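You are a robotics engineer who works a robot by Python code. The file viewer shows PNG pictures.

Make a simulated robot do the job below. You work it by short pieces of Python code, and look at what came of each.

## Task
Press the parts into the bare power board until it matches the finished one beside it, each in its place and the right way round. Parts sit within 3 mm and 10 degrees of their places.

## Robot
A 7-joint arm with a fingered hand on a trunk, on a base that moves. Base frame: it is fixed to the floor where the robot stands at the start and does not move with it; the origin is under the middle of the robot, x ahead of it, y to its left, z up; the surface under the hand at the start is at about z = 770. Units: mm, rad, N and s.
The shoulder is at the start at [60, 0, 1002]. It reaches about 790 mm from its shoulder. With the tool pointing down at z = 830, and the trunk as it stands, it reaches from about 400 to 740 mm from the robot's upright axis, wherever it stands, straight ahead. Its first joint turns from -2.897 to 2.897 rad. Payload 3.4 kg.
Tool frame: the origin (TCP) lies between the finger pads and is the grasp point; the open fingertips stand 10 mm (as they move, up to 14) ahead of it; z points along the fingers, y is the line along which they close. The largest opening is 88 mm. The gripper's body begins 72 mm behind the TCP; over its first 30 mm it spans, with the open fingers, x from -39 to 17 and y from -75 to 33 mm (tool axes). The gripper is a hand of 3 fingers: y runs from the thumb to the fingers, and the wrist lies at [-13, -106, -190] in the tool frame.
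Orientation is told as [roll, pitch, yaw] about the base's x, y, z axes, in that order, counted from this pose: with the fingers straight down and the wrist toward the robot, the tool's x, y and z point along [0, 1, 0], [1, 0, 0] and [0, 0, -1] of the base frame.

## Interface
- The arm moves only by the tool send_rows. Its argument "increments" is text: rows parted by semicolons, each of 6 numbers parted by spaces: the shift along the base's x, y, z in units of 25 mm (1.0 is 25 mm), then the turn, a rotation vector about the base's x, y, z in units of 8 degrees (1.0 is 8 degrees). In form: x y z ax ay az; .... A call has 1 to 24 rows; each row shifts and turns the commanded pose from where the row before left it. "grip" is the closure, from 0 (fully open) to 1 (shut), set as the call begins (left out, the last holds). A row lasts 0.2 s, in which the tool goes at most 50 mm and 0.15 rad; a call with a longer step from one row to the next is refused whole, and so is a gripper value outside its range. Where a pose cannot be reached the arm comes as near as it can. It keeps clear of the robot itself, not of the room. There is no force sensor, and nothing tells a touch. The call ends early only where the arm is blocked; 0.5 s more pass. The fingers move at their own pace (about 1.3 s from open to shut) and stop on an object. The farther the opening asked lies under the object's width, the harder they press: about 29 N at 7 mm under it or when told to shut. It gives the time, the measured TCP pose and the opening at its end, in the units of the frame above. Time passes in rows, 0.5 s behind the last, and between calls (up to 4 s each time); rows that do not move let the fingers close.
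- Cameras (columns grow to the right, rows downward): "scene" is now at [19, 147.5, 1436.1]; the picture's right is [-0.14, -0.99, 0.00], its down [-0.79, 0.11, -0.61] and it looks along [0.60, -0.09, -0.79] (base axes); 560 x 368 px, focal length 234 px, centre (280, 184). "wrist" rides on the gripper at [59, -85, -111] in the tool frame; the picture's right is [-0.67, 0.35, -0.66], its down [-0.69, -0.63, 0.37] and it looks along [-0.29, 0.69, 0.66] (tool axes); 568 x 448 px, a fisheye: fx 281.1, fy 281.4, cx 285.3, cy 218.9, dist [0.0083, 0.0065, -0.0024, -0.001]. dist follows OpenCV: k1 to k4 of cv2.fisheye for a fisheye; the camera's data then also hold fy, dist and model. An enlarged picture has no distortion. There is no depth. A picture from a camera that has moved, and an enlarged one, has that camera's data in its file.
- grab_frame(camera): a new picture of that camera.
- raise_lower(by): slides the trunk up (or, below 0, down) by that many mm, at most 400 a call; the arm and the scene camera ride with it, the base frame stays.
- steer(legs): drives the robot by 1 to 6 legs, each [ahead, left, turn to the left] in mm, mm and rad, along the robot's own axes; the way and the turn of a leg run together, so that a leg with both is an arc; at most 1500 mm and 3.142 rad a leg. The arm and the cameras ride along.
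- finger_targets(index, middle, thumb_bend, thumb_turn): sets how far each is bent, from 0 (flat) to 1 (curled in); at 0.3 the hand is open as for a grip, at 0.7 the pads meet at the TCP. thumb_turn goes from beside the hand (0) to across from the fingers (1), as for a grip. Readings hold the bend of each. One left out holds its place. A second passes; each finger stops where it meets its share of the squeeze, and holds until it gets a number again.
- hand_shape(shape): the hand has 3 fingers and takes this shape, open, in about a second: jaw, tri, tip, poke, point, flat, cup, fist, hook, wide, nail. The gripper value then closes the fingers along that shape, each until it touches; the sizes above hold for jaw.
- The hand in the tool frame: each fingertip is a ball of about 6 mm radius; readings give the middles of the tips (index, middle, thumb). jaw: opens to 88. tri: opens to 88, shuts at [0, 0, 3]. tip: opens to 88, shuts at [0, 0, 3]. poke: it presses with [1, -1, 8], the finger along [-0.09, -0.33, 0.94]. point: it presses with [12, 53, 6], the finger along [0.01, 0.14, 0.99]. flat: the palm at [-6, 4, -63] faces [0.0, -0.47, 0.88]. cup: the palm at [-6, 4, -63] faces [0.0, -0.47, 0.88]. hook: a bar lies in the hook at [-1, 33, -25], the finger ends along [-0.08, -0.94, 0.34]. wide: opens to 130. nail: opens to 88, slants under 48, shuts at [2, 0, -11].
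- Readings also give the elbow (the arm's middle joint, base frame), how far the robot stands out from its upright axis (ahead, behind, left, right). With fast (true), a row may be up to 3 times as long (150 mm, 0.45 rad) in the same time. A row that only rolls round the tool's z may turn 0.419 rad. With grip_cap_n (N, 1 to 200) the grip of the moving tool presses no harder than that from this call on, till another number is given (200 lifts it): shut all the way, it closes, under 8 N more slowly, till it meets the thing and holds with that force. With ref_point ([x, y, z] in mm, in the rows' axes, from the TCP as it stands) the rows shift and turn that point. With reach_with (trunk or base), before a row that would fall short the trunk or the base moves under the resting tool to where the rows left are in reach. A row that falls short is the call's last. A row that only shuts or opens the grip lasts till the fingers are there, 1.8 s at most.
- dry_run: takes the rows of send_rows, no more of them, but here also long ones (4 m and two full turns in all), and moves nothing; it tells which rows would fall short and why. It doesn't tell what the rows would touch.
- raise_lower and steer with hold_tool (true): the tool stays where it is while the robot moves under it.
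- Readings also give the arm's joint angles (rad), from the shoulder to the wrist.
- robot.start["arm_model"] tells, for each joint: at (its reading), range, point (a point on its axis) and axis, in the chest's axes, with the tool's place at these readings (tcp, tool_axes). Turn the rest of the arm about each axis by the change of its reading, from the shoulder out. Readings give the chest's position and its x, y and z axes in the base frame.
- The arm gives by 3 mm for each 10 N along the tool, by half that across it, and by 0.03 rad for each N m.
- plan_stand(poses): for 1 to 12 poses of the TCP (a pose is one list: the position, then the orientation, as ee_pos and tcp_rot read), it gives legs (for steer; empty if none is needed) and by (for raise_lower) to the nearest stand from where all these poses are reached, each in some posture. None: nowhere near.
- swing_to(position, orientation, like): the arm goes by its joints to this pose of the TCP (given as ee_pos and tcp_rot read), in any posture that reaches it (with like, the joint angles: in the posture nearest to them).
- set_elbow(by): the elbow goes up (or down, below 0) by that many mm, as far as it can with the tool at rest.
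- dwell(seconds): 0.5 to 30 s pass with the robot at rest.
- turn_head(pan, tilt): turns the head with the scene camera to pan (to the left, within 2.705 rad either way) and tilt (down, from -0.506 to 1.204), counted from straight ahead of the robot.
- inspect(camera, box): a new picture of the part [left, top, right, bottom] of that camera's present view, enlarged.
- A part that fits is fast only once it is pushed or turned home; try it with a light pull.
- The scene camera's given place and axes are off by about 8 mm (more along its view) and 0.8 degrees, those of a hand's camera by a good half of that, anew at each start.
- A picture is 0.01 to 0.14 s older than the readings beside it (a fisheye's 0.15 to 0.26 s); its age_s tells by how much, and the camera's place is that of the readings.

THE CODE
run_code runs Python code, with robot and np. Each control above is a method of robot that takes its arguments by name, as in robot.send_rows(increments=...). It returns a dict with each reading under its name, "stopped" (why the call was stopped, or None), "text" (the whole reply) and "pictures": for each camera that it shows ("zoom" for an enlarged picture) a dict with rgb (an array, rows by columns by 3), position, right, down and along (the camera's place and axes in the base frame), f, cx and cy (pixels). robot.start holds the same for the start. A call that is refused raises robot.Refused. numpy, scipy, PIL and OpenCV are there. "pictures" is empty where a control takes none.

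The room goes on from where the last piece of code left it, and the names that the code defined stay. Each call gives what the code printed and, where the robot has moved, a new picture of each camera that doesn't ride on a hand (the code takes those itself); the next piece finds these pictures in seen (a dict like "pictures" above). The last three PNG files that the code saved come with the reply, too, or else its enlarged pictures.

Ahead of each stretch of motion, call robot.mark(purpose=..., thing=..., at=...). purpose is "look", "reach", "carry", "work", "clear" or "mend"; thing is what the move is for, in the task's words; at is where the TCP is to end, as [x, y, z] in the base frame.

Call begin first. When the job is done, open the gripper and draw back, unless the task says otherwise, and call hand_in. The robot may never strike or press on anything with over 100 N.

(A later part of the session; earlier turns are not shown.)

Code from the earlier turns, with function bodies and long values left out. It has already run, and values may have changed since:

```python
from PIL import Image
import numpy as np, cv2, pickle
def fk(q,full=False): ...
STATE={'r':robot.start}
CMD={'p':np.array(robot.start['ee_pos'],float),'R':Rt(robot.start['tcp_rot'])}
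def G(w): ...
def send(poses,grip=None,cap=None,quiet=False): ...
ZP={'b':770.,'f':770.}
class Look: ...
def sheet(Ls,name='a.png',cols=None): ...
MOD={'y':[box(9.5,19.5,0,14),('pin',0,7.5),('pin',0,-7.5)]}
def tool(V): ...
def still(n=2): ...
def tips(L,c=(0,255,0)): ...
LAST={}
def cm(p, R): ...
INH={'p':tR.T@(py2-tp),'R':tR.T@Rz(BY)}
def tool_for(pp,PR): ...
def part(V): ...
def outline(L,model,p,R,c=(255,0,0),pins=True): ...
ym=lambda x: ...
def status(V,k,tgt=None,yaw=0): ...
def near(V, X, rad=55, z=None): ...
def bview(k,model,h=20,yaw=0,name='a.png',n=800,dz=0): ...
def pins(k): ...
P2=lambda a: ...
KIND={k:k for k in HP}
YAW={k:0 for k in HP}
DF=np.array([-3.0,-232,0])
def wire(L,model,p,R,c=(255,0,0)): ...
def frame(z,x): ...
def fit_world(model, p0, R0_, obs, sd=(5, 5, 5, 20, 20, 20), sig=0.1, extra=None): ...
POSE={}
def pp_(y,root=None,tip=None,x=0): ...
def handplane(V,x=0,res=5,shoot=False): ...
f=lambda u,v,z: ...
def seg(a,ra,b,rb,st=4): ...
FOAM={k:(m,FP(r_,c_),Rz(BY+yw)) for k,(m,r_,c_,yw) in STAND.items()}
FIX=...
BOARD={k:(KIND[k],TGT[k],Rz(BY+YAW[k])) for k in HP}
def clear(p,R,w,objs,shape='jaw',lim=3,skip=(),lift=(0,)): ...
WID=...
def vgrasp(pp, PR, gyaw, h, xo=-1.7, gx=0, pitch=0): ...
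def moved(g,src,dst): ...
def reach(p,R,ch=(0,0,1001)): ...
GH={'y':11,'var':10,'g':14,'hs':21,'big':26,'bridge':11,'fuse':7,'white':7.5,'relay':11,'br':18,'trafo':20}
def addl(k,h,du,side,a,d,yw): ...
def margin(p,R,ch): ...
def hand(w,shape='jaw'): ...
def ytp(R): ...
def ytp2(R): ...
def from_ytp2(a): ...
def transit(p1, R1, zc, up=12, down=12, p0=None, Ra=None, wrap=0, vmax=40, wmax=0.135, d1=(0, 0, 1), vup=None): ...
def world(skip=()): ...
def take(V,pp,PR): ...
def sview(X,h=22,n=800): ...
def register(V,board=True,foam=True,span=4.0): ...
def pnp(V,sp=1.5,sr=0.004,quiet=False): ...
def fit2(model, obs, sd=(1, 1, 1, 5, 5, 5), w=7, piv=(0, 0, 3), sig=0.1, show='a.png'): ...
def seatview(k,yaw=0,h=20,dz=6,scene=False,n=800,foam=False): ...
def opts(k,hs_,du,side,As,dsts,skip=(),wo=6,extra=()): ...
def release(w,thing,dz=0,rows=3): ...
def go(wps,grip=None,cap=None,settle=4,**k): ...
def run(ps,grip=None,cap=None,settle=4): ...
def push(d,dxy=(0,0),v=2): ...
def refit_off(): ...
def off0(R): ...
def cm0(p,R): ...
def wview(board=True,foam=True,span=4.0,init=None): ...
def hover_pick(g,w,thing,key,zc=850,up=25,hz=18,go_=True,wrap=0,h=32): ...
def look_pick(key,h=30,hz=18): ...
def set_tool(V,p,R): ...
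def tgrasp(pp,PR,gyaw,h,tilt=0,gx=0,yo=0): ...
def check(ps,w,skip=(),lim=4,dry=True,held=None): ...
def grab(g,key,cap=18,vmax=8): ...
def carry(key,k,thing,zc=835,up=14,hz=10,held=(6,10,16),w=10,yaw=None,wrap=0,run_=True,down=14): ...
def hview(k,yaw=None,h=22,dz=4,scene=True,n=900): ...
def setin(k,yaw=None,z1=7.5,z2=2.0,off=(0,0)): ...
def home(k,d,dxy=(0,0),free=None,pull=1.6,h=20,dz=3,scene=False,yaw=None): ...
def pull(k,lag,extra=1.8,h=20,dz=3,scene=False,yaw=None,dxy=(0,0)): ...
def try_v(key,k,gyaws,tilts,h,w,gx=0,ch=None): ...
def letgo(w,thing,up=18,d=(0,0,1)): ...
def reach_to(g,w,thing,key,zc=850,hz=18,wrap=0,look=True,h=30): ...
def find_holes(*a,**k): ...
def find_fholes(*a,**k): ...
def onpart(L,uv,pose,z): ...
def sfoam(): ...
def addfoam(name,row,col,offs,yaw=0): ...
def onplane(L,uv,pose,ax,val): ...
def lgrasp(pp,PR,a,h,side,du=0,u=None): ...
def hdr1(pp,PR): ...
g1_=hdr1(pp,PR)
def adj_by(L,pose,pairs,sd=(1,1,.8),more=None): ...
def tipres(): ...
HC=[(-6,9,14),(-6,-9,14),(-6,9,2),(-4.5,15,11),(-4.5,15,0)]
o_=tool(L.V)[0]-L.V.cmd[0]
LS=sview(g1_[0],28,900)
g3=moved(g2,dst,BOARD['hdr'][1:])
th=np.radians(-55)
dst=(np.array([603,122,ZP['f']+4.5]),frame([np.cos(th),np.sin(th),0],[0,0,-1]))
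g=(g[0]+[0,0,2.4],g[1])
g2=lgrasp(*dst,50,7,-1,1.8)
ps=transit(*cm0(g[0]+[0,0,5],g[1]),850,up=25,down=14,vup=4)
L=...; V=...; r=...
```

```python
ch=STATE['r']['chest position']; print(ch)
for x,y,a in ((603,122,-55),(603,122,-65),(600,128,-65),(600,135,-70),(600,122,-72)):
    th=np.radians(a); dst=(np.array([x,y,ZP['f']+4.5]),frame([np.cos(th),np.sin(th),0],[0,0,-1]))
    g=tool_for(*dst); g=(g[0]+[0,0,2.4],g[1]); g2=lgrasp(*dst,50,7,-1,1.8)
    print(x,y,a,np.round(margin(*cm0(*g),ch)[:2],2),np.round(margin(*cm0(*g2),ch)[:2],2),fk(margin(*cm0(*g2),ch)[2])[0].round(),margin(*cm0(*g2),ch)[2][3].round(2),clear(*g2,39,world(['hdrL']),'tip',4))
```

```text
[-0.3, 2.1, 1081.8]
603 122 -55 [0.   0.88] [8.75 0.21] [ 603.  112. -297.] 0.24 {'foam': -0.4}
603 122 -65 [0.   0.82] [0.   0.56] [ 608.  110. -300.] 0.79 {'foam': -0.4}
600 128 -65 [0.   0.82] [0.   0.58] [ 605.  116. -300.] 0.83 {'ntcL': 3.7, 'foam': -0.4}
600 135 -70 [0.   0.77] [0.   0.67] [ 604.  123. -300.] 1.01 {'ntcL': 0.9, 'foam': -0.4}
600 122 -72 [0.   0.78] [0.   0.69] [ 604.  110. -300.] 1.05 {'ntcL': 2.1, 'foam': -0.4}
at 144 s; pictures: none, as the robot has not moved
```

```python
import inspect as _i
np.set_printoptions(precision=2,suppress=True,linewidth=200)
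for k,v in MOD.items(): print(k,v)
print(KIND); print(YAW); print(WID); print(GH)
for k,v in FOAM.items(): print(k,v[0],v[1],np.round(v[2],2).tolist())
for k,v in BOARD.items(): print(k,v[0],v[1],np.round(v[2],2).tolist())
print(DF, FIX)
```

```text
0)]
table [('box', 440, 2000, 0, 20, 0, 0)]
joy [('box', 200, 280, 0, 70, 0, 0)]
plug [('cyl', 6, 0, 27, 0, 0), ('cyl', 3.3, 27, 37, 0, 0)]
{'white': 'white', 'fuse': 'fuse', 'ntc': 'ntc', 'relay': 'relay', 'hdr': 'hdr', 'var': 'var', 'y1': 'y', 'hs1': 'hs', 'hs2': 'hs', 'g1': 'g', 'g2': 'g', 'g3': 'g', 'choke': 'choke', 'y2': 'y', 'trafo': 'trafo', 'br1': 'br', 'br2': 'br', 'bridge': 'bridge', 'big': 'big', 'drum': 'drum'}
{'white': 0, 'fuse': 0, 'ntc': 0, 'relay': 0, 'hdr': 0, 'var': 90, 'y1': 0, 'hs1': 0, 'hs2': 0, 'g1': 0, 'g2': 0, 'g3': 0, 'choke': 0, 'y2': 0, 'trafo': 0, 'br1': 0, 'br2': 0, 'bridge': 0, 'big': 0, 'drum': 0}
{'y': 10, 'var': 5, 'g': 12.5, 'hs': 24, 'big': 22, 'bridge': 5, 'fuse': 9.5, 'white': 9, 'relay': 16, 'br': 16, 'trafo': 27, 'drum': 13, 'choke': 24, 'ntc': 15, 'hdr': 30}
{'y': 11, 'var': 10, 'g': 14, 'hs': 21, 'big': 26, 'bridge': 11, 'fuse': 7, 'white': 7.5, 'relay': 11, 'br': 18, 'trafo': 20}
var var [604.58 178.38 776.89] [[0.01, -1.0, 0.0], [1.0, 0.01, 0.0], [0.0, 0.0, 1.0]]
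gA g [547.89  55.1  776.89] [[0.01, -1.0, 0.0], [1.0, 0.01, 0.0], [0.0, 0.0, 1.0]]
hs hs [656.98  -8.39 776.89] [[-1.0, -0.01, 0.0], [0.01, -1.0, 0.0], [0.0, 0.0, 1.0]]
bridge bridge [656.12 -70.4  776.89] [[0.01, -1.0, 0.0], [1.0, 0.01, 0.0], [0.0, 0.0, 1.0]]
fuse fuse [601.15 -69.66 776.89] [[1.0, 0.01, 0.0], [-0.01, 1.0, -0.0], [-0.0, 0.0, 1.0]]
white white [ 655.26 -132.41  776.89] [[1.0, 0.01, 0.0], [-0.01, 1.0, -0.0], [-0.0, 0.0, 1.0]]
relay relay [ 600.29 -131.67  776.89] [[1.0, 0.01, 0.0], [-0.01, 1.0, -0.0], [-0.0, 0.0, 1.0]]
gB g [ 545.32 -130.93  776.89] [[-1.0, -0.01, 0.0], [0.01, -1.0, 0.0], [0.0, 0.0, 1.0]]
br br [ 599.43 -193.68  776.89] [[-1.0, -0.01, 0.0], [0.01, -1.0, 0.0], [0.0, 0.0, 1.0]]
trafo trafo [ 544.46 -192.94  776.89] [[0.01, -1.0, 0.0], [1.0, 0.01, 0.0], [0.0, 0.0, 1.0]]
gL g [555.64  22.31 781.92] [[-0.67, -0.69, 0.28], [0.18, 0.21, 0.96], [-0.72, 0.69, -0.01]]
drumL drum [587.64 -57.73 783.94] [[0.48, 0.78, -0.39], [-0.21, -0.34, -0.92], [-0.85, 0.52, -0.0]]
ntcL ntc [564.54 108.93 779.76] [[-0.0, 1.0, -0.1], [-0.02, 0.1, 1.0], [1.0, 0.0, 0.02]]
hdrL hdr [449.88 350.14 746.67] [[-0.02, -0.98, 0.17], [0.0, 0.17, 0.99], [-1.0, 0.02, 0.0]]
white white [465.78 198.3  771.97] [[1.0, 0.01, 0.0], [-0.01, 1.0, -0.0], [-0.0, 0.0, 1.0]]
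fuse fuse [466.26 160.26 771.97] [[1.0, 0.01, 0.0], [-0.01, 1.0, -0.0], [-0.0, 0.0, 1.0]]
ntc ntc [466.74 122.2  771.97] [[1.0, 0.01, 0.0], [-0.01, 1.0, -0.0], [-0.0, 0.0, 1.0]]
relay relay [462.1   74.25 771.97] [[1.0, 0.01, 0.0], [-0.01, 1.0, -0.0], [-0.0, 0.0, 1.0]]
hdr hdr [464.46  27.18 771.97] [[1.0, 0.01, 0.0], [-0.01, 1.0, -0.0], [-0.0, 0.0, 1.0]]
var var [428.77 199.78 771.97] [[0.01, -1.0, 0.0], [1.0, 0.01, 0.0], [0.0, 0.0, 1.0]]
y1 y [430.28 161.75 771.97] [[1.0, 0.01, 0.0], [-0.01, 1.0, -0.0], [-0.0, 0.0, 1.0]]
hs1 hs [424.68 118.8  771.97] [[1.0, 0.01, 0.0], [-0.01, 1.0, -0.0], [-0.0, 0.0, 1.0]]
hs2 hs [422.03  70.79 771.97] [[1.0, 0.01, 0.0], [-0.01, 1.0, -0.0], [-0.0, 0.0, 1.0]]
g1 g [429.42  24.65 771.97] [[1.0, 0.01, 0.0], [-0.01, 1.0, -0.0], [-0.0, 0.0, 1.0]]
g2 g [401.39  25.01 771.97] [[1.0, 0.01, 0.0], [-0.01, 1.0, -0.0], [-0.0, 0.0, 1.0]]
g3 g [373.38  25.39 771.97] [[1.0, 0.01, 0.0], [-0.01, 1.0, -0.0], [-0.0, 0.0, 1.0]]
choke choke [391.72 197.29 771.97] [[1.0, 0.01, 0.0], [-0.01, 1.0, -0.0], [-0.0, 0.0, 1.0]]
y2 y [394.21 158.22 771.97] [[1.0, 0.01, 0.0], [-0.01, 1.0, -0.0], [-0.0, 0.0, 1.0]]
trafo trafo [373.55 110.46 771.97] [[1.0, 0.01, 0.0], [-0.01, 1.0, -0.0], [-0.0, 0.0, 1.0]]
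br1 br [387.93  65.24 771.97] [[1.0, 0.01, 0.0], [-0.01, 1.0, -0.0], [-0.0, 0.0, 1.0]]
br2 br [352.93  65.68 771.97] [[1.0, 0.01, 0.0], [-0.01, 1.0, -0.0], [-0.0, 0.0, 1.0]]
bridge bridge [352.72 198.8  771.97] [[1.0, 0.01, 0.0], [-0.01, 1.0, -0.0], [-0.0, 0.0, 1.0]]
big big [357.14 156.7  771.97] [[1.0, 0.01, 0.0], [-0.01, 1.0, -0.0], [-0.0, 0.0, 1.0]]
drum drum [346.39  25.72 771.97] [[1.0, 0.01, 0.0], [-0.01, 1.0, -0.0], [-0.0, 0.0, 1.0]]
[  -3. -232.    0.] {'meter': ('meter', array([663., 335., 742.]), array([[1., 0., 0.],
       [0., 1., 0.],
       [0., 0., 1.]])), 'wall': ('wall', array([788.,   0., 742.]), array([[1., 0., 0.],
       [0., 1., 0.],
       [0., 0., 1.]])), 'foam': ('foam', array([602.01,  -7.65, 741.89]), array([[ 1.  ,  0.01,  0.  ],
       [-0.01,  1.  , -0.  ],
       [-0.  ,  0.  ,  1.  ]])), 'board': ('board', array([408.5, 110.5, 742. ]), array([[ 1.  ,  0.01,  0.  ],
       [-0.01,  1.  , -0.  ],
       [-0.  ,  0.  ,  1.  ]])), 'board2': ('board', array([ 405.5, -121.5,  742. ]), array([[ 1.  ,  0.01,  0.  ],
       [-0.01,  1.  , -0.  ],
       [-0.  ,  0.  ,  1.  ]])), 'table': ('table', array([520.,   0., 722.]), array([[1., 0., 0.],
       [0., 1., 0.],
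       [0., 0., 1.]])), 'joy': ('joy', array([ 490., -390.,  742.]), array([[1., 0., 0.],
       [0., 1., 0.],
       [0., 0., 1.]])), 'Fwhite': ('white', array([462.78, -33.7 , 771.97]), array([[ 1.  ,  0.01,  0.  ],
       [-0.01,  1.  , -0.  ],
       [-0.  ,  0.  ,  1.  ]])), 'Ffuse': ('fuse', array([463.26, -71.74, 771.97]), array([[ 1.  ,  0.01,  0.  ],
       [-0.01,  1.  , -0.  ],
       [-0.  ,  0.  ,  1.  ]])), 'Fntc': ('ntc', array([ 463.74, -109.8 ,  771.97]), array([[ 1.  ,  0.01,  0.  ],
       [-0.01,  1.  , -0.  ],
       [-0.  ,  0.  ,  1.  ]])), 'Frelay': ('relay', array([ 459.1 , -157.75,  771.97]), array([[ 1.  ,  0.01,  0.  ],
       [-0.01,  1.  , -0.  ],
       [-0.  ,  0.  ,  1.  ]])), 'Fhdr': ('hdr', array([ 461.46, -204.82,  771.97]), array([[ 1.  ,  0.01,  0.  ],
       [-0.01,  1.  , -0.  ],
       [-0.  ,  0.  ,  1.  ]])), 'Fvar': ('var', array([425.77, -32.22, 771.97]), array([[ 0.01, -1.  ,  0.  ],
       [ 1.  ,  0.01,  0.  ],
       [ 0.  ,  0.  ,  1.  ]])), 'Fy1': ('y', array([427.28, -70.25, 771.97]), array([[ 1.  ,  0.01,  0.  ],
       [-0.01,  1.  , -0.  ],
       [-0.  ,  0.  ,  1.  ]])), 'Fhs1': ('hs', array([ 421.68, -113.2 ,  771.97]), array([[ 1.  ,  0.01,  0.  ],
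       [-0.01,  1.  , -0.  ],
       [-0.  ,  0.  ,  1.  ]])), 'Fhs2': ('hs', array([ 419.03, -161.21,  771.97]), array([[ 1.  ,  0.01,  0.  ],
       [-0.01,  1.  , -0.  ],
       [-0.  ,  0.  ,  1.  ]])), 'Fg1': ('g', array([ 426.42, -207.35,  771.97]), array([[ 1.  ,  0.01,  0.  ],
       [-0.01,  1.  , -0.  ],
       [-0.  ,  0.  ,  1.  ]])), 'Fg2': ('g', array([ 398.39, -206.99,  771.97]), array([[ 1.  ,  0.01,  0.  ],
       [-0.01,  1.  , -0.  ],
       [-0.  ,  0.  ,  1.  ]])), 'Fg3': ('g', array([ 370.38, -206.61,  771.97]), array([[ 1.  ,  0.01,  0.  ],
       [-0.01,  1.  , -0.  ],
       [-0.  ,  0.  ,  1.  ]])), 'Fchoke': ('choke', array([388.72, -34.71, 771.97]), array([[ 1.  ,  0.01,  0.  ],
       [-0.01,  1.  , -0.  ],
       [-0.  ,  0.  ,  1.  ]])), 'Fy2': ('y', array([391.21, -73.78, 771.97]), array([[ 1.  ,  0.01,  0.  ],
       [-0.01,  1.  , -0.  ],
       [-0.  ,  0.  ,  1.  ]])), 'Ftrafo': ('trafo', array([ 370.55, -121.54,  771.97]), array([[ 1.  ,  0.01,  0.  ],
       [-0.01,  1.  , -0.  ],
       [-0.  ,  0.  ,  1.  ]])), 'Fbr1': ('br', array([ 384.93, -166.76,  771.97]), array([[ 1.  ,  0.01,  0.  ],
       [-0.01,  1.  , -0.  ],
       [-0.  ,  0.  ,  1.  ]])), 'Fbr2': ('br', array([ 349.93, -166.32,  771.97]), array([[ 1.  ,  0.01,  0.  ],
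       [-0.01,  1.  , -0.  ],
       [-0.  ,  0.  ,  1.  ]])), 'Fbridge': ('bridge', array([349.72, -33.2 , 771.97]), array([[ 1.  ,  0.01,  0.  ],
       [-0.01,  1.  , -0.  ],
       [-0.  ,  0.  ,  1.  ]])), 'Fbig': ('big', array([354.14, -75.3 , 771.97]), array([[ 1.  ,  0.01,  0.  ],
       [-0.01,  1.  , -0.  ],
       [-0.  ,  0.  ,  1.  ]])), 'Fdrum': ('drum', array([ 343.39, -206.28,  771.97]), array([[ 1.  ,  0.01,  0.  ],
       [-0.01,  1.  , -0.  ],
       [-0.  ,  0.  ,  1.  ]])), 'plugY': ('plug', array([471.7, 324.5, 748. ]), array([[ 1.,  0.,  0.],
       [ 0.,  0.,  1.],
       [ 0., -1.,  0.]])), 'plugP': ('plug', array([430.8, 325. , 748. ]), array([[ 1.,  0.,  0.],
       [ 0.,  0.,  1.],
       [ 0., -1.,  0.]]))}
at 144 s; pictures: none, as the robot has not moved
```

```python
r=robot.grab_frame(camera='scene'); Image.fromarray(r['pictures']['scene']['rgb']).resize((1680,1104),Image.LANCZOS).save('s.png')
dst=(np.array([603,122,ZP['f']+4.5]), frame([np.cos(np.radians(-65)),np.sin(np.radians(-65)),0],[0,0,-1]))
print(part(LAST['V']), dst)
t=tool_for(*dst); print(t[0],ytp2(t[1]), clear(*t,17,world(['hdrL']),'tip',4))
g2=lgrasp(*dst,50,7,-1,1.8); print(g2[0],ytp2(g2[1]),clear(*g2,39,world(['hdrL']),'tip',4),margin(*g2,STATE['r']['chest position']))
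g3=moved(g2,dst,BOARD['hdr'][1:]); print(g3[0],ytp2(g3[1]),clear(*g3,35,world(['hdrL']),'tip',4),margin(*g3,STATE['r']['chest position']))
L=Look(LAST['V'],part(LAST['V'])[0],h=35,n=900); outline(L,MOD['hdr'],*part(LAST['V'])); outline(L,MOD['hdr'],*dst,c=(0,0,255)); tips(L); sheet([L])
```

```text
(array([603.67, 122.26, 788.13]), array([[ 0.  ,  0.82,  0.58],
       [-0.  ,  0.58, -0.82],
       [-1.  ,  0.  ,  0.01]])) (array([603.  , 122.  , 781.39]), array([[ 0.  ,  0.91,  0.42],
       [ 0.  ,  0.42, -0.91],
       [-1.  ,  0.  ,  0.  ]]))
[608.34 116.93 785.68] [-64.89   5.34   0.98] {'foam': -1.9}
[606.97 113.48 784.68] [25.  0. 50.] {'foam': -0.4} (np.float64(0.0018216481766234888), np.float64(0.5725090256150334), array([ 0.03,  1.49, -0.25,  0.81, -1.63, -1.18,  2.08]))
[461.17  27.22 781.38] [ 89.25   0.   -40.  ] {'board': 0.5} (np.float64(0.0004983014155837059), np.float64(0.4041311048848035), array([-0.28,  0.93, -0.52,  2.16, -1.07, -1.19, -0.58]))
at 144 s; pictures: s.png, a.png
```

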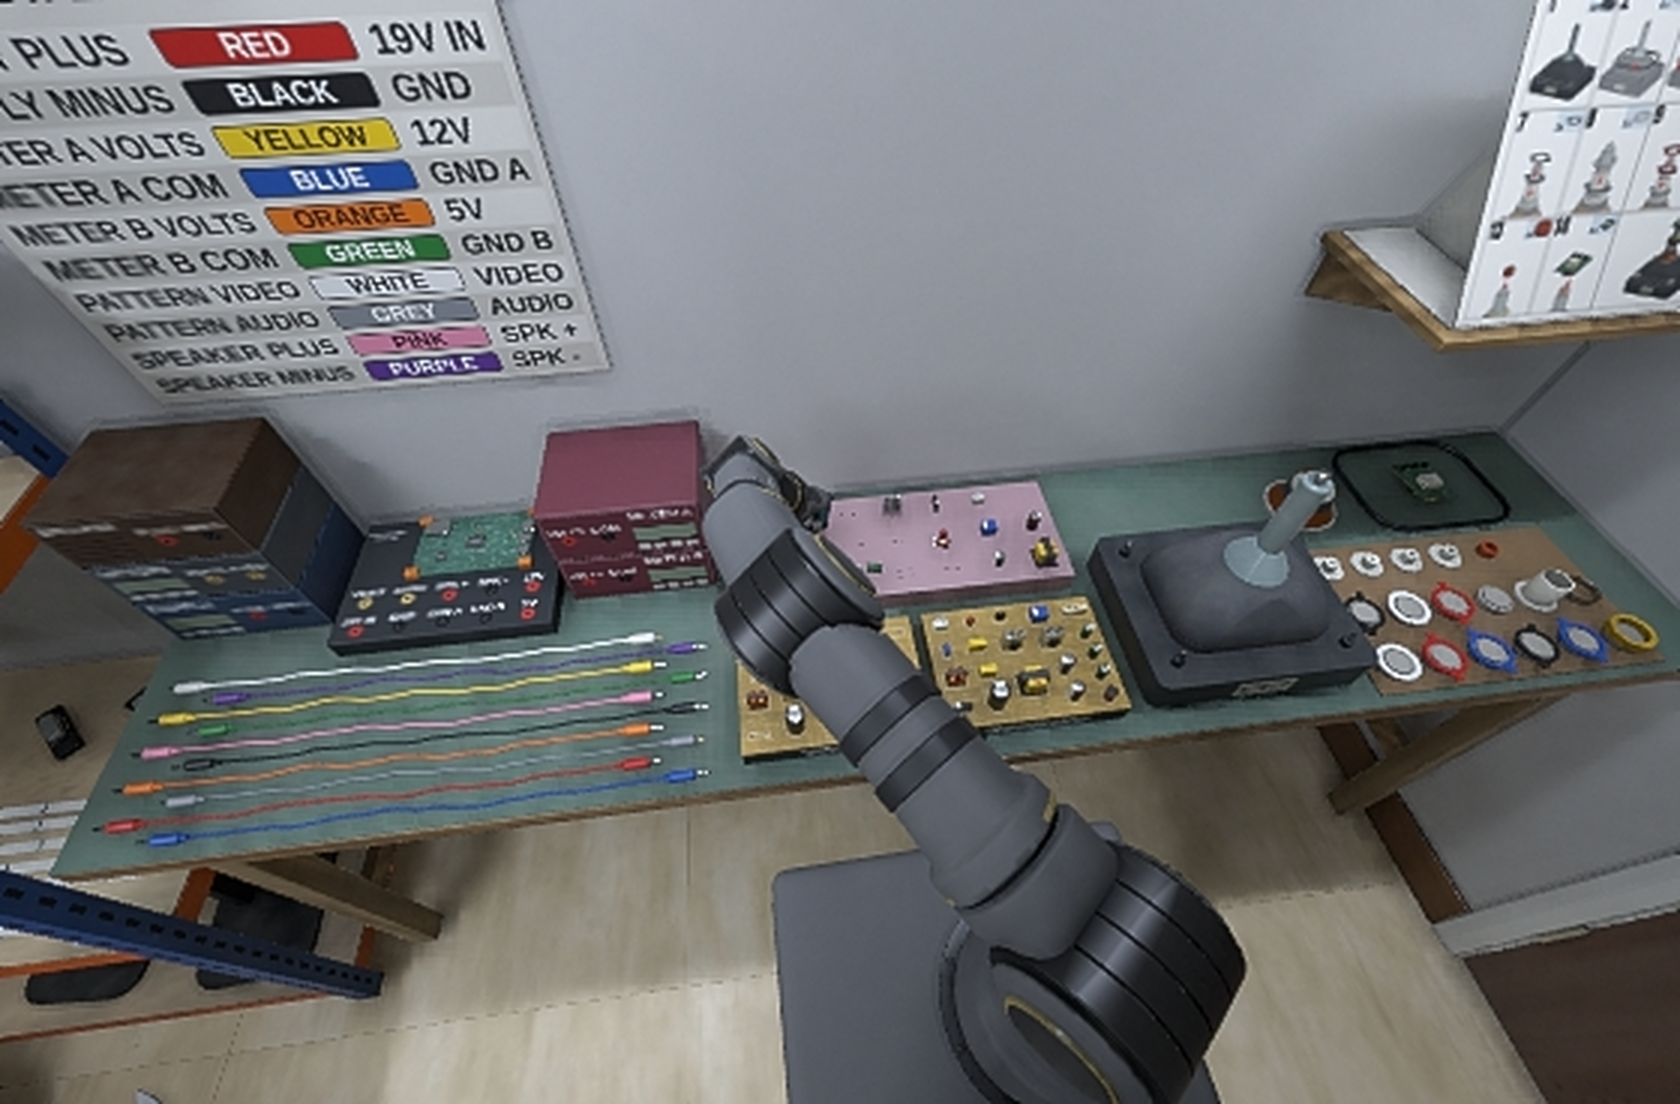

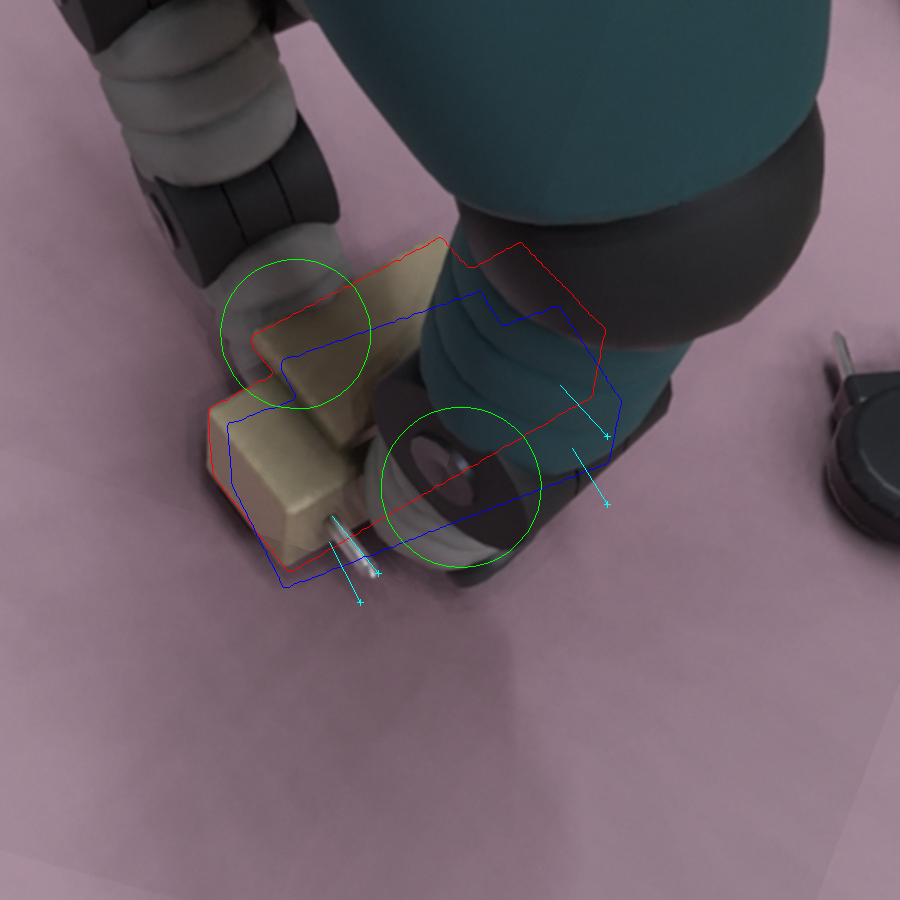

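```python
t=tool_for(*dst); tp=t[0]+[0,0,2.2]
robot.mark(purpose='carry',thing='cream header (set on the foam to take it by its ends)',at=list(tp))
go([cm(tp,t[1])],vmax=3,wmax=0.07,settle=2)
robot.mark(purpose='clear',thing='cream header',at=list(tp+[0,0,20]))
send(still(3),grip=G(24))
V=wview(); L=Look(V,dst[0],h=30,n=900); outline(L,MOD['hdr'],*dst,c=(0,0,255)); tips(L); sheet([L])
```

```text
t 145.6 pos [612.  114.3 785.9] rpy [  0.92   5.5  -65.15] w 7.9 err [ 3.15 -0.91  0.13] [-0.07 -0.13  0.01] stopped None
t 148.1 pos [611.2 114.3 787.5] rpy [  1.03   5.27 -65.26] w 21.4 err [ 2.35 -0.91  1.73] [-0.23 -0.33 -0.12] stopped None
pnp n 26 rms 0.47 max 1.4 sd [0.04 0.04 0.03]
tool [608.92 116.4  788.66] [  1.03   5.27 -65.13] minus cmd [0.07 1.19 2.89] [-0.24 -0.33  0.01]
at 148 s; pictures: scene, a.png
```

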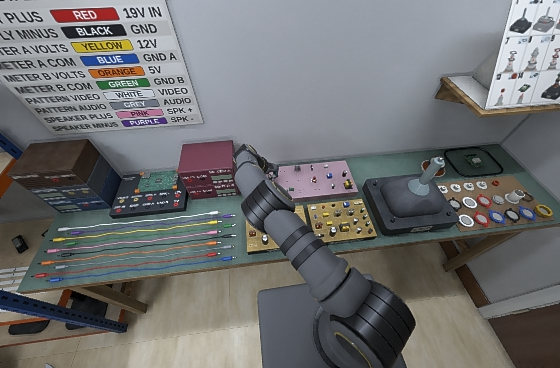

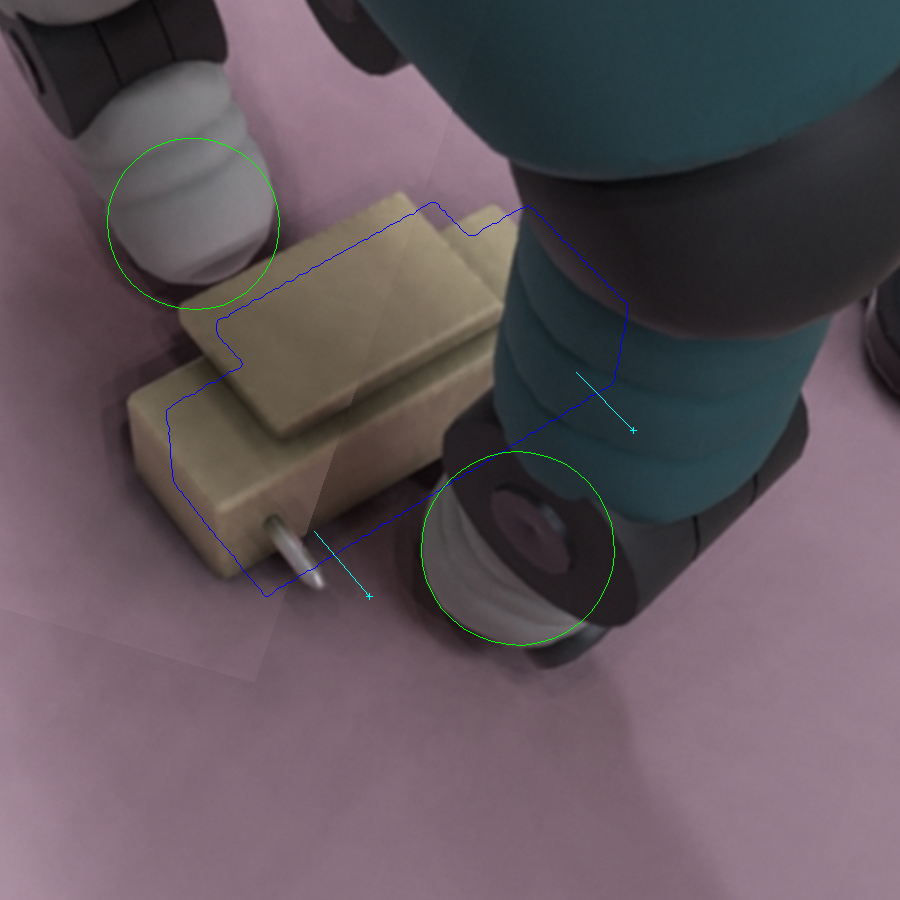

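```python
for X in [(-4.5,15,0),(-4.5,-15,0),(-4.5,15,11),(4.5,15,0),(0,11,0),(0,11,-6),(-6,9,2),(-6,9,14),(-6,-9,14),(-4.5,-15,11)]:
    print(X,L.uv(dst[0]+dst[1]@np.array(X,float))[0])
```

```text
(-4.5, 15, 0) [262.87 525.73]
(-4.5, -15, 0) [629.58 305.66]
(-4.5, 15, 11) [165.55 408.07]
(4.5, 15, 0) [265.86 598.01]
(0, 11, 0) [315.32 531.88]
(0, 11, -6) [370.06 597.05]
(-6, 9, 2) [322.56 444.41]
(-6, 9, 14) [215.96 320.88]
(-6, -9, 14) [434.57 200.02]
(-4.5, -15, 11) [528.3  203.19]
at 148 s; pictures: none, as the robot has not moved
```

```python
pts=[((-4.5,15,0),(219,513)),((-4.5,15,11),(127,400)),((4.5,15,0),(226,579)),((0,11,0),(272,522)),((0,11,-6),(321,586)),((-6,9,2),(281,428)),((-6,9,14),(178,307)),((-6,-9,14),(401,192)),((-4.5,-15,11),(498,205))]
flat=lambda p,R: np.r_[(p[2]-ZP['f']-4.5)/0.15,R[2,1]/0.005,R[2,2]/0.005]
hp=fit_world(MOD['hdr'],*dst,[(L,pts,[[(135,394),(200,360)],[(190,298),(390,196)],[(133,460),(215,565)]])],extra=flat)
L.reset(); outline(L,MOD['hdr'],*hp); sheet([L])
POSE['hdr']=hp; FOAM['hdrL']=('hdr',*hp)
g=lgrasp(*hp,50,7,-1,1.8); print(g[0],ytp2(g[1]),clear(*g,39,world(['hdrL']),'tip',4),margin(*g,STATE['r']['chest position']))
ps=transit(*cm0(g[0]+[0,0,14],g[1]),812,up=16,down=4,vup=8)
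print(check(ps,39,lim=3))
print(ytp2(CMD['R']))
```

```text
p [605.43 120.77 781.34] z [ 0.4  -0.92 -0.  ] y [ 0.92  0.4  -0.  ] rms 0.93 sd [0.05 0.12 0.14 0.26 0.26 0.26]
[609.2  112.15 784.62] [23.63  0.   50.05] {'foam': -0.5} (np.float64(0.0017542774304482888), np.float64(0.5829907212513306), array([ 0.03,  1.48, -0.24,  0.83, -1.62, -1.16,  2.08]))
15 rows; near: {}
every row is in reach
True
[-65.16   5.62   0.83]
at 148 s; pictures: scene, a.png
```

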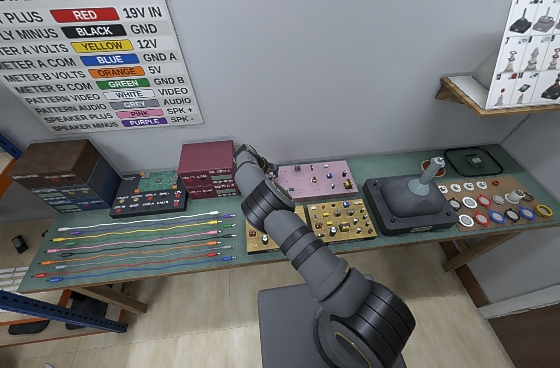

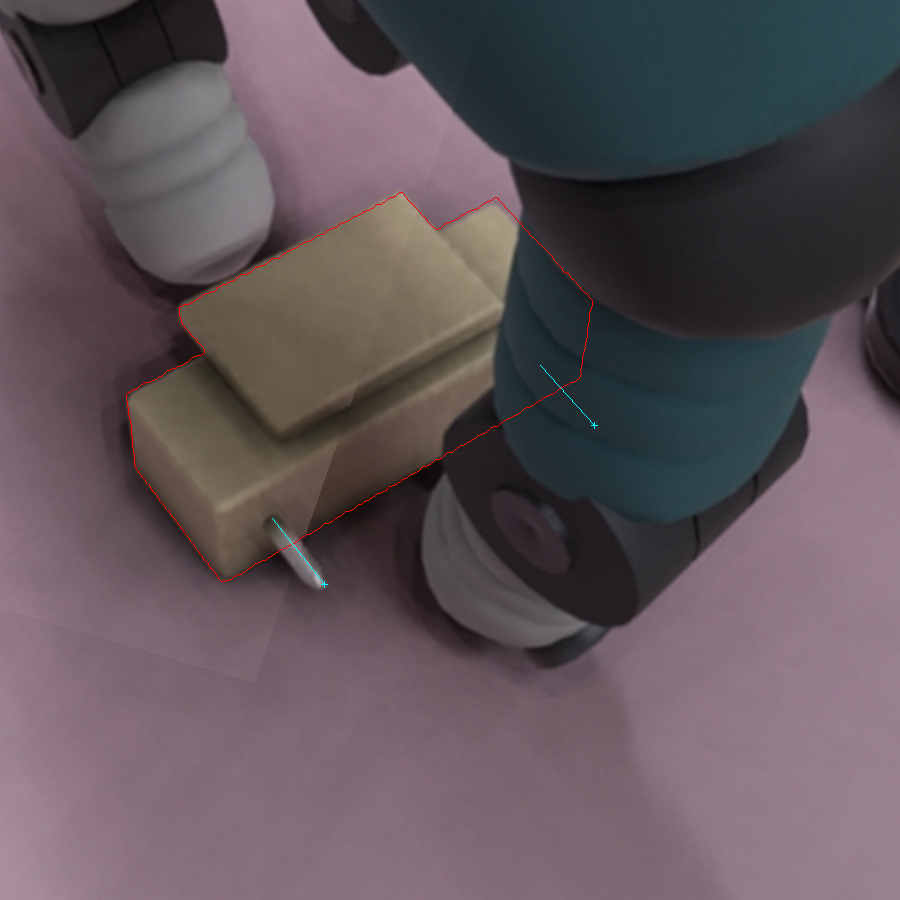

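```python
g=lgrasp(*hp,50,8,-1,1.9)
ps=transit(*cm0(g[0]+[0,0,14],g[1]),812,up=16,down=4,vup=8)
if check(ps,39,lim=3):
    robot.mark(purpose='reach',thing='cream header',at=list(g[0])); run(ps,grip=G(39)); L=look_pick('hdrL',h=34)
```

```text
15 rows; near: {}
every row is in reach
t 151.9 pos [611.7 108.5 796.2] rpy [50.42 -0.06 23.55] w 38.2 err [ 1.26 -1.55 -0.1 ] [ 0.36  0.1  -0.08] stopped None
pnp n 20 rms 0.50 max 1.5 sd [0.04 0.04 0.03]
tool [610.06 110.92 798.48] [50.46 -0.02 23.67] minus cmd [-0.37  0.87  2.18] [0.39 0.15 0.04]
at 152 s; pictures: scene, a.png
```

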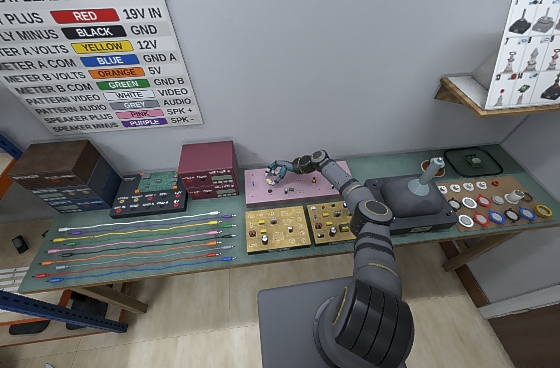

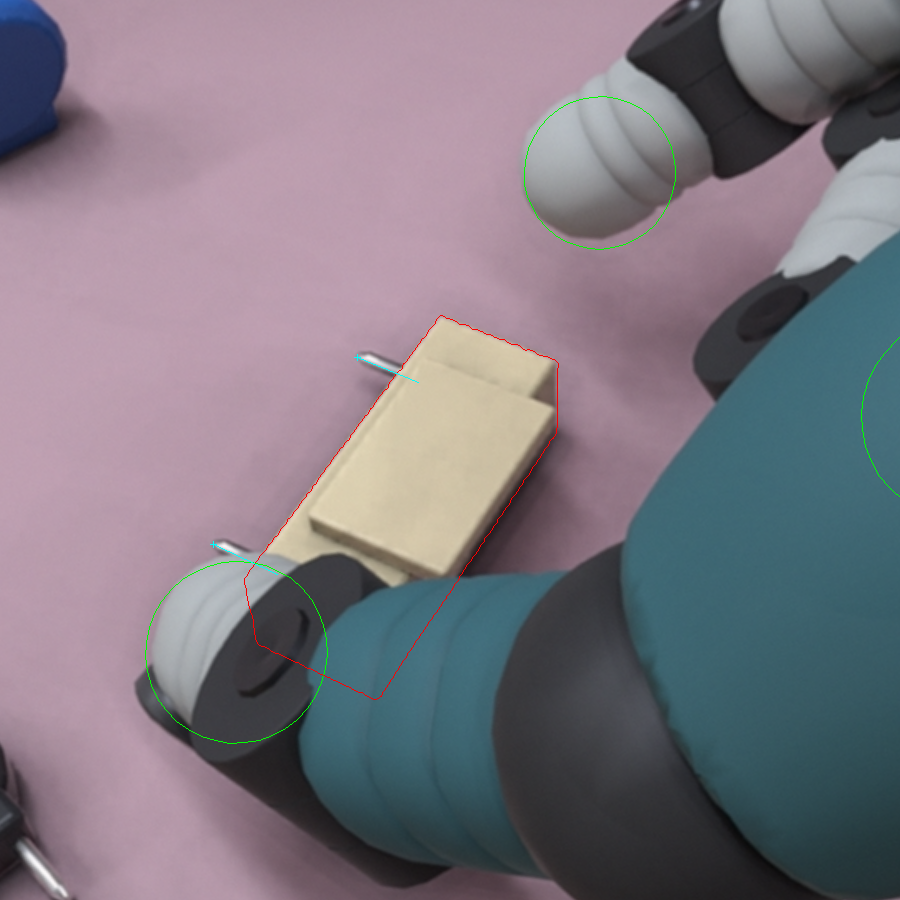

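```python
print(LAST['V'].tips)
Lg=grab(g,'hdrL',cap=18,vmax=6)
```

```text
[[ -0.2  25.1   2.2]
 [ -7.8  -3.2 -39.9]
 [  0.2 -26.    3.5]]
t 153.0 pos [612.2 107.9 784.2] rpy [49.9   0.29 23.49] w 38.6 err [ 2.22 -2.46  1.66] [ 0.14  0.36 -0.09] stopped None
t 154.5 pos [610.8 109.1 783.4] rpy [49.9   0.11 23.55] w 25.7 err [ 0.82 -1.26  0.86] [ 0.21  0.2  -0.03] stopped None
[[0.2, 19.4, 3.0], [-8.5, -2.8, -44.6], [1.0, -16.1, 0.7]] [0.57, 0.97, 0.6, 1.0]
pnp n 19 rms 0.97 max 4.8 sd [0.04 0.04 0.03]
tool [609.69 111.45 785.52] [49.95  0.19 23.58] minus cmd [-0.29  1.08  2.98] [0.22 0.29 0.  ]
in hand [ 3.39 -0.16 10.53]
at 155 s; pictures: scene, c.png
```

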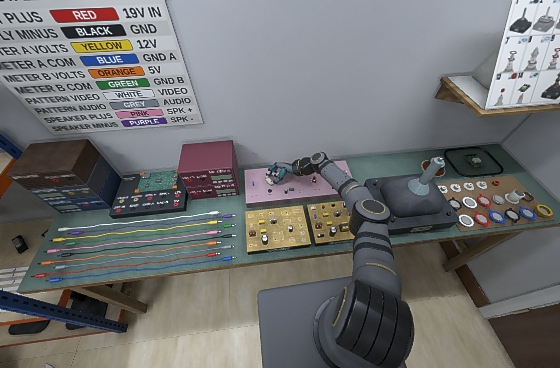

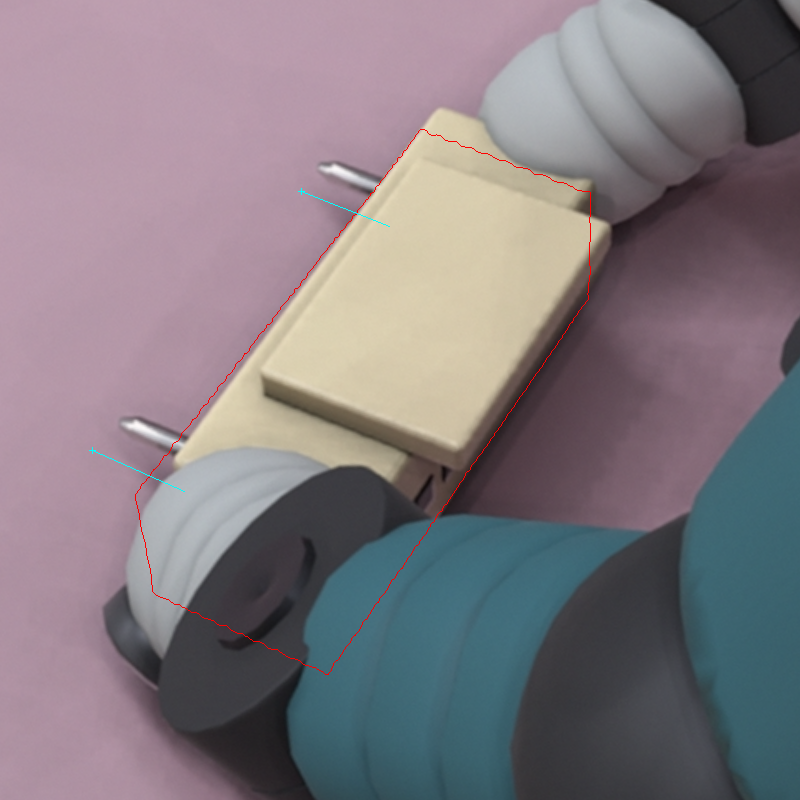

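```python
pp,PR=part(Lg.V); s=np.sign((INH['R'].T@[0,1,0])[1]); print(s)
pts=[((0,11*s,-6),(320,167)),((0,-11*s,-6),(121,423)),((-4.5,15*s,0),(441,106)),((-4.5,15*s,11),(593,178)),((-6,9*s,14),(612,227)),((-6,-9*s,14),(461,451)),((-6,-9*s,2),(261,375)),((-4.5,-15*s,0),(173,460))]
fit2(MOD['hdr'],[(Lg,pts,[[(430,118),(185,443)]])],sd=(2,2,2,5,5,5))
print(carry('hdrL','hdr','cream header',held=(6,15,14),w=27,up=14,zc=845,hz=12,down=12,run_=False))
```

```text
1.0
fit [-0.93  3.97  1.75  2.49  0.53  0.06] sd [0.21 0.34 0.47 0.36 0.45 0.24] rms 1.26 pinch in part [-4.   -3.87  8.54]
seat [458.46  23.26 782.79] [ 90.73  -1.9  -40.66] {'board': 1.7}
19 rows; near: {'held-foam': (0, 2.1)}
every row is in reach
False
at 155 s; pictures: scene, a.png
```

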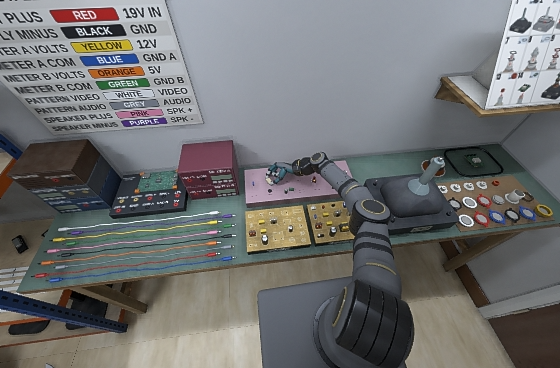

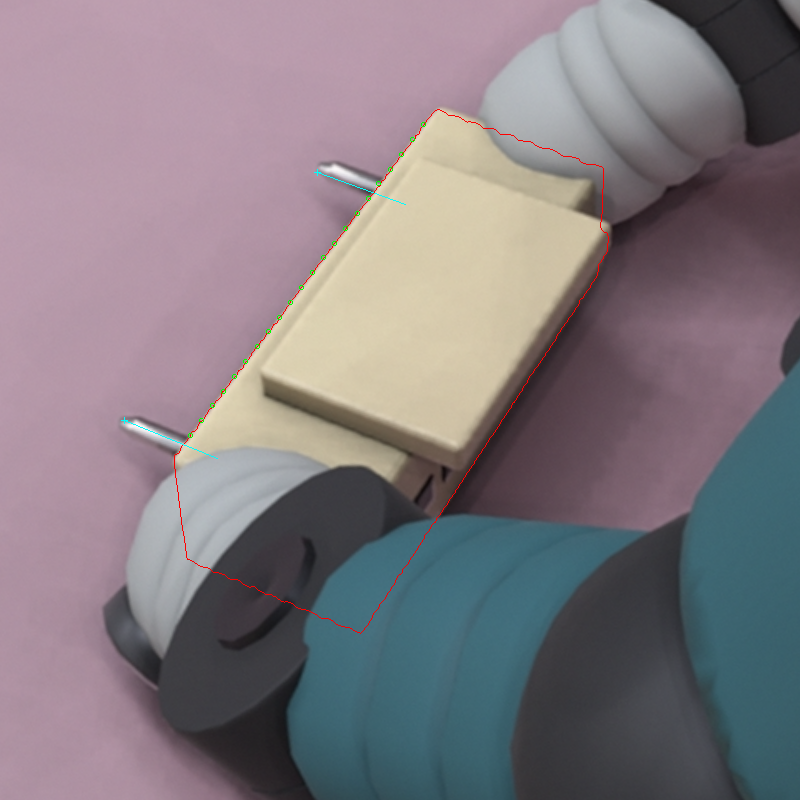

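```python
pts=[((0,11*s,-6),(320,167)),((0,-11*s,-6),(121,423)),((-4.5,15*s,0),(441,106)),((-6,9*s,14),(612,227)),((-6,-9*s,14),(461,451)),((-6,-9*s,2),(261,375)),((-4.5,-15*s,0),(173,460))]
flat2=lambda p,R: np.r_[(p[2]-ZP['f']-4.6)/0.3,R[2,1]/0.03,R[2,2]/0.05]
hp2=fit_world(MOD['hdr'],*hp,[(Lg,pts,[[(430,118),(185,443)]])],extra=flat2)
take(Lg.V,*hp2); Lg.reset(); outline(Lg,MOD['hdr'],*hp2); tips(Lg); sheet([Lg])
for t_ in Lg.V.tips: print(INH['R'].T@(t_-INH['p']))
```

```text
p [607.81 121.53 781.35] z [ 0.43 -0.9   0.01] y [ 0.9   0.43 -0.02] rms 0.50 sd [0.12 0.2  0.24 0.42 0.34 0.21]
in hand [ 3.24  2.33 10.32]
[-2.65 16.79  8.09]
[-25.8   -7.11  49.65]
[ -4.03 -18.76   8.3 ]
at 155 s; pictures: a.png
```

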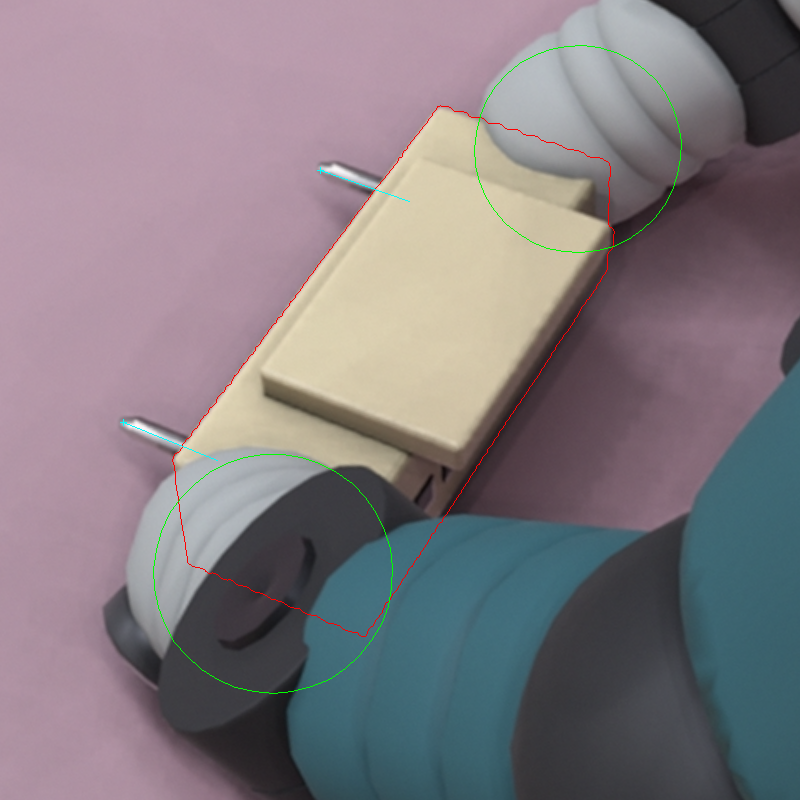

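```python
if carry('hdrL','hdr','cream header',held=(6,15,14),w=27,up=12,zc=840,hz=11,down=12): L,LS=hview('hdr',h=26,dz=2)
```

```text
seat [460.4   24.53 781.93] [ 90.37  -1.7  -39.57] {'board': 0.7}
19 rows; near: {}
every row is in reach
t 159.9 pos [463.4  22.9 789.9] rpy [-39.13  -1.83  90.13] w 24.9 err [ 2.24 -0.2  -0.15] [ 0.13  0.43 -0.23] stopped None
[[0.2, 19.4, 3.0], [-6.7, -2.1, -49.6], [2.4, -18.4, 3.4]]
pnp n 27 rms 0.52 max 2.2 sd [0.03 0.03 0.02]
tool [460.72  23.87 792.79] [-39.14  -1.99  90.25] minus cmd [-0.44  0.77  2.74] [ 0.29  0.43 -0.11]
part-target [ 0.25 -0.62 10.84] tips [ 0.2  -0.59  4.84] rot [ 0.29  0.43 -0.11]
pnp n 29 rms 0.12 max 0.3 sd [1.34 1.32 0.36]
at 160 s; pictures: scene, a.png
```

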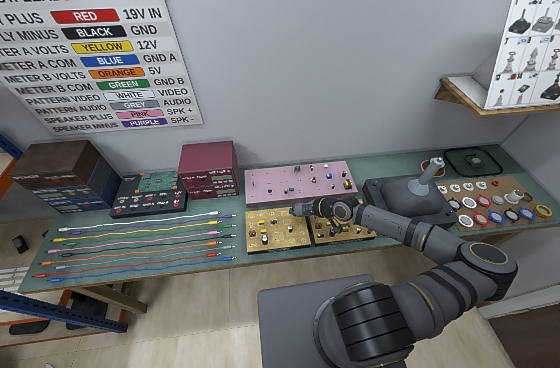

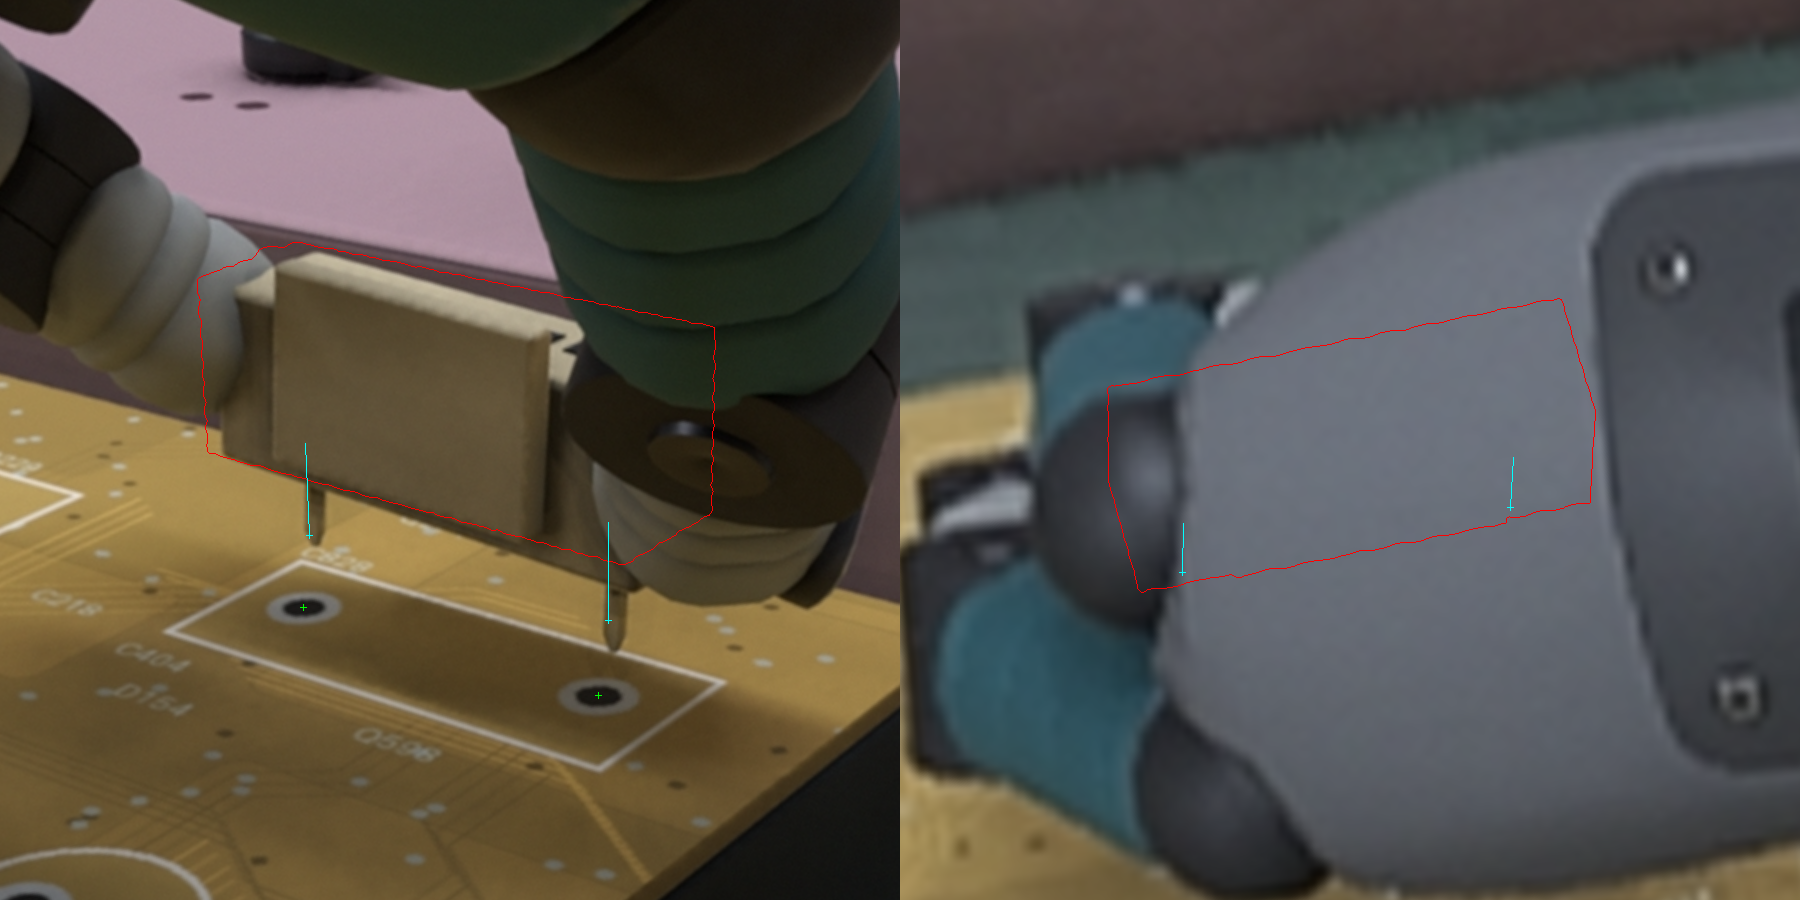

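```python
pts=[((0,11,-6),(316,546)),((0,-11,-6),(614,653)),((-4.5,15,0),(224,455)),((-6,9,14),(274,266)),((-6,-9,14),(529,343)),((-6,-9,2),(524,540)),((-6,9,2),(271,451))]
fit2(MOD['hdr'],[(L,pts,[[(235,459),(590,577)]])],sd=(1.2,1.2,1.2,5,8,5),show=None)
status(L.V,'hdr')
L2=Look(L.V,part(L.V)[0]+[0,0,3],h=20,n=1200); L2.im.save('b.png'); outline(L2,MOD['hdr'],*part(L.V)); wire(L2,MOD['hdr'],*part(L.V)); sheet([L2])
```

```text
fit [ 0.55 -0.78  1.16 -1.4  -0.23  3.08] sd [0.23 0.37 0.51 0.38 0.45 0.3 ] rms 1.14 pinch in part [-2.46 -1.8   8.86]
part-target [ 0.65 -1.01  9.73] tips [ 0.63 -0.66  3.74] rot [ 3.33  0.27 -1.61]
at 160 s; pictures: b.png, a.png
```

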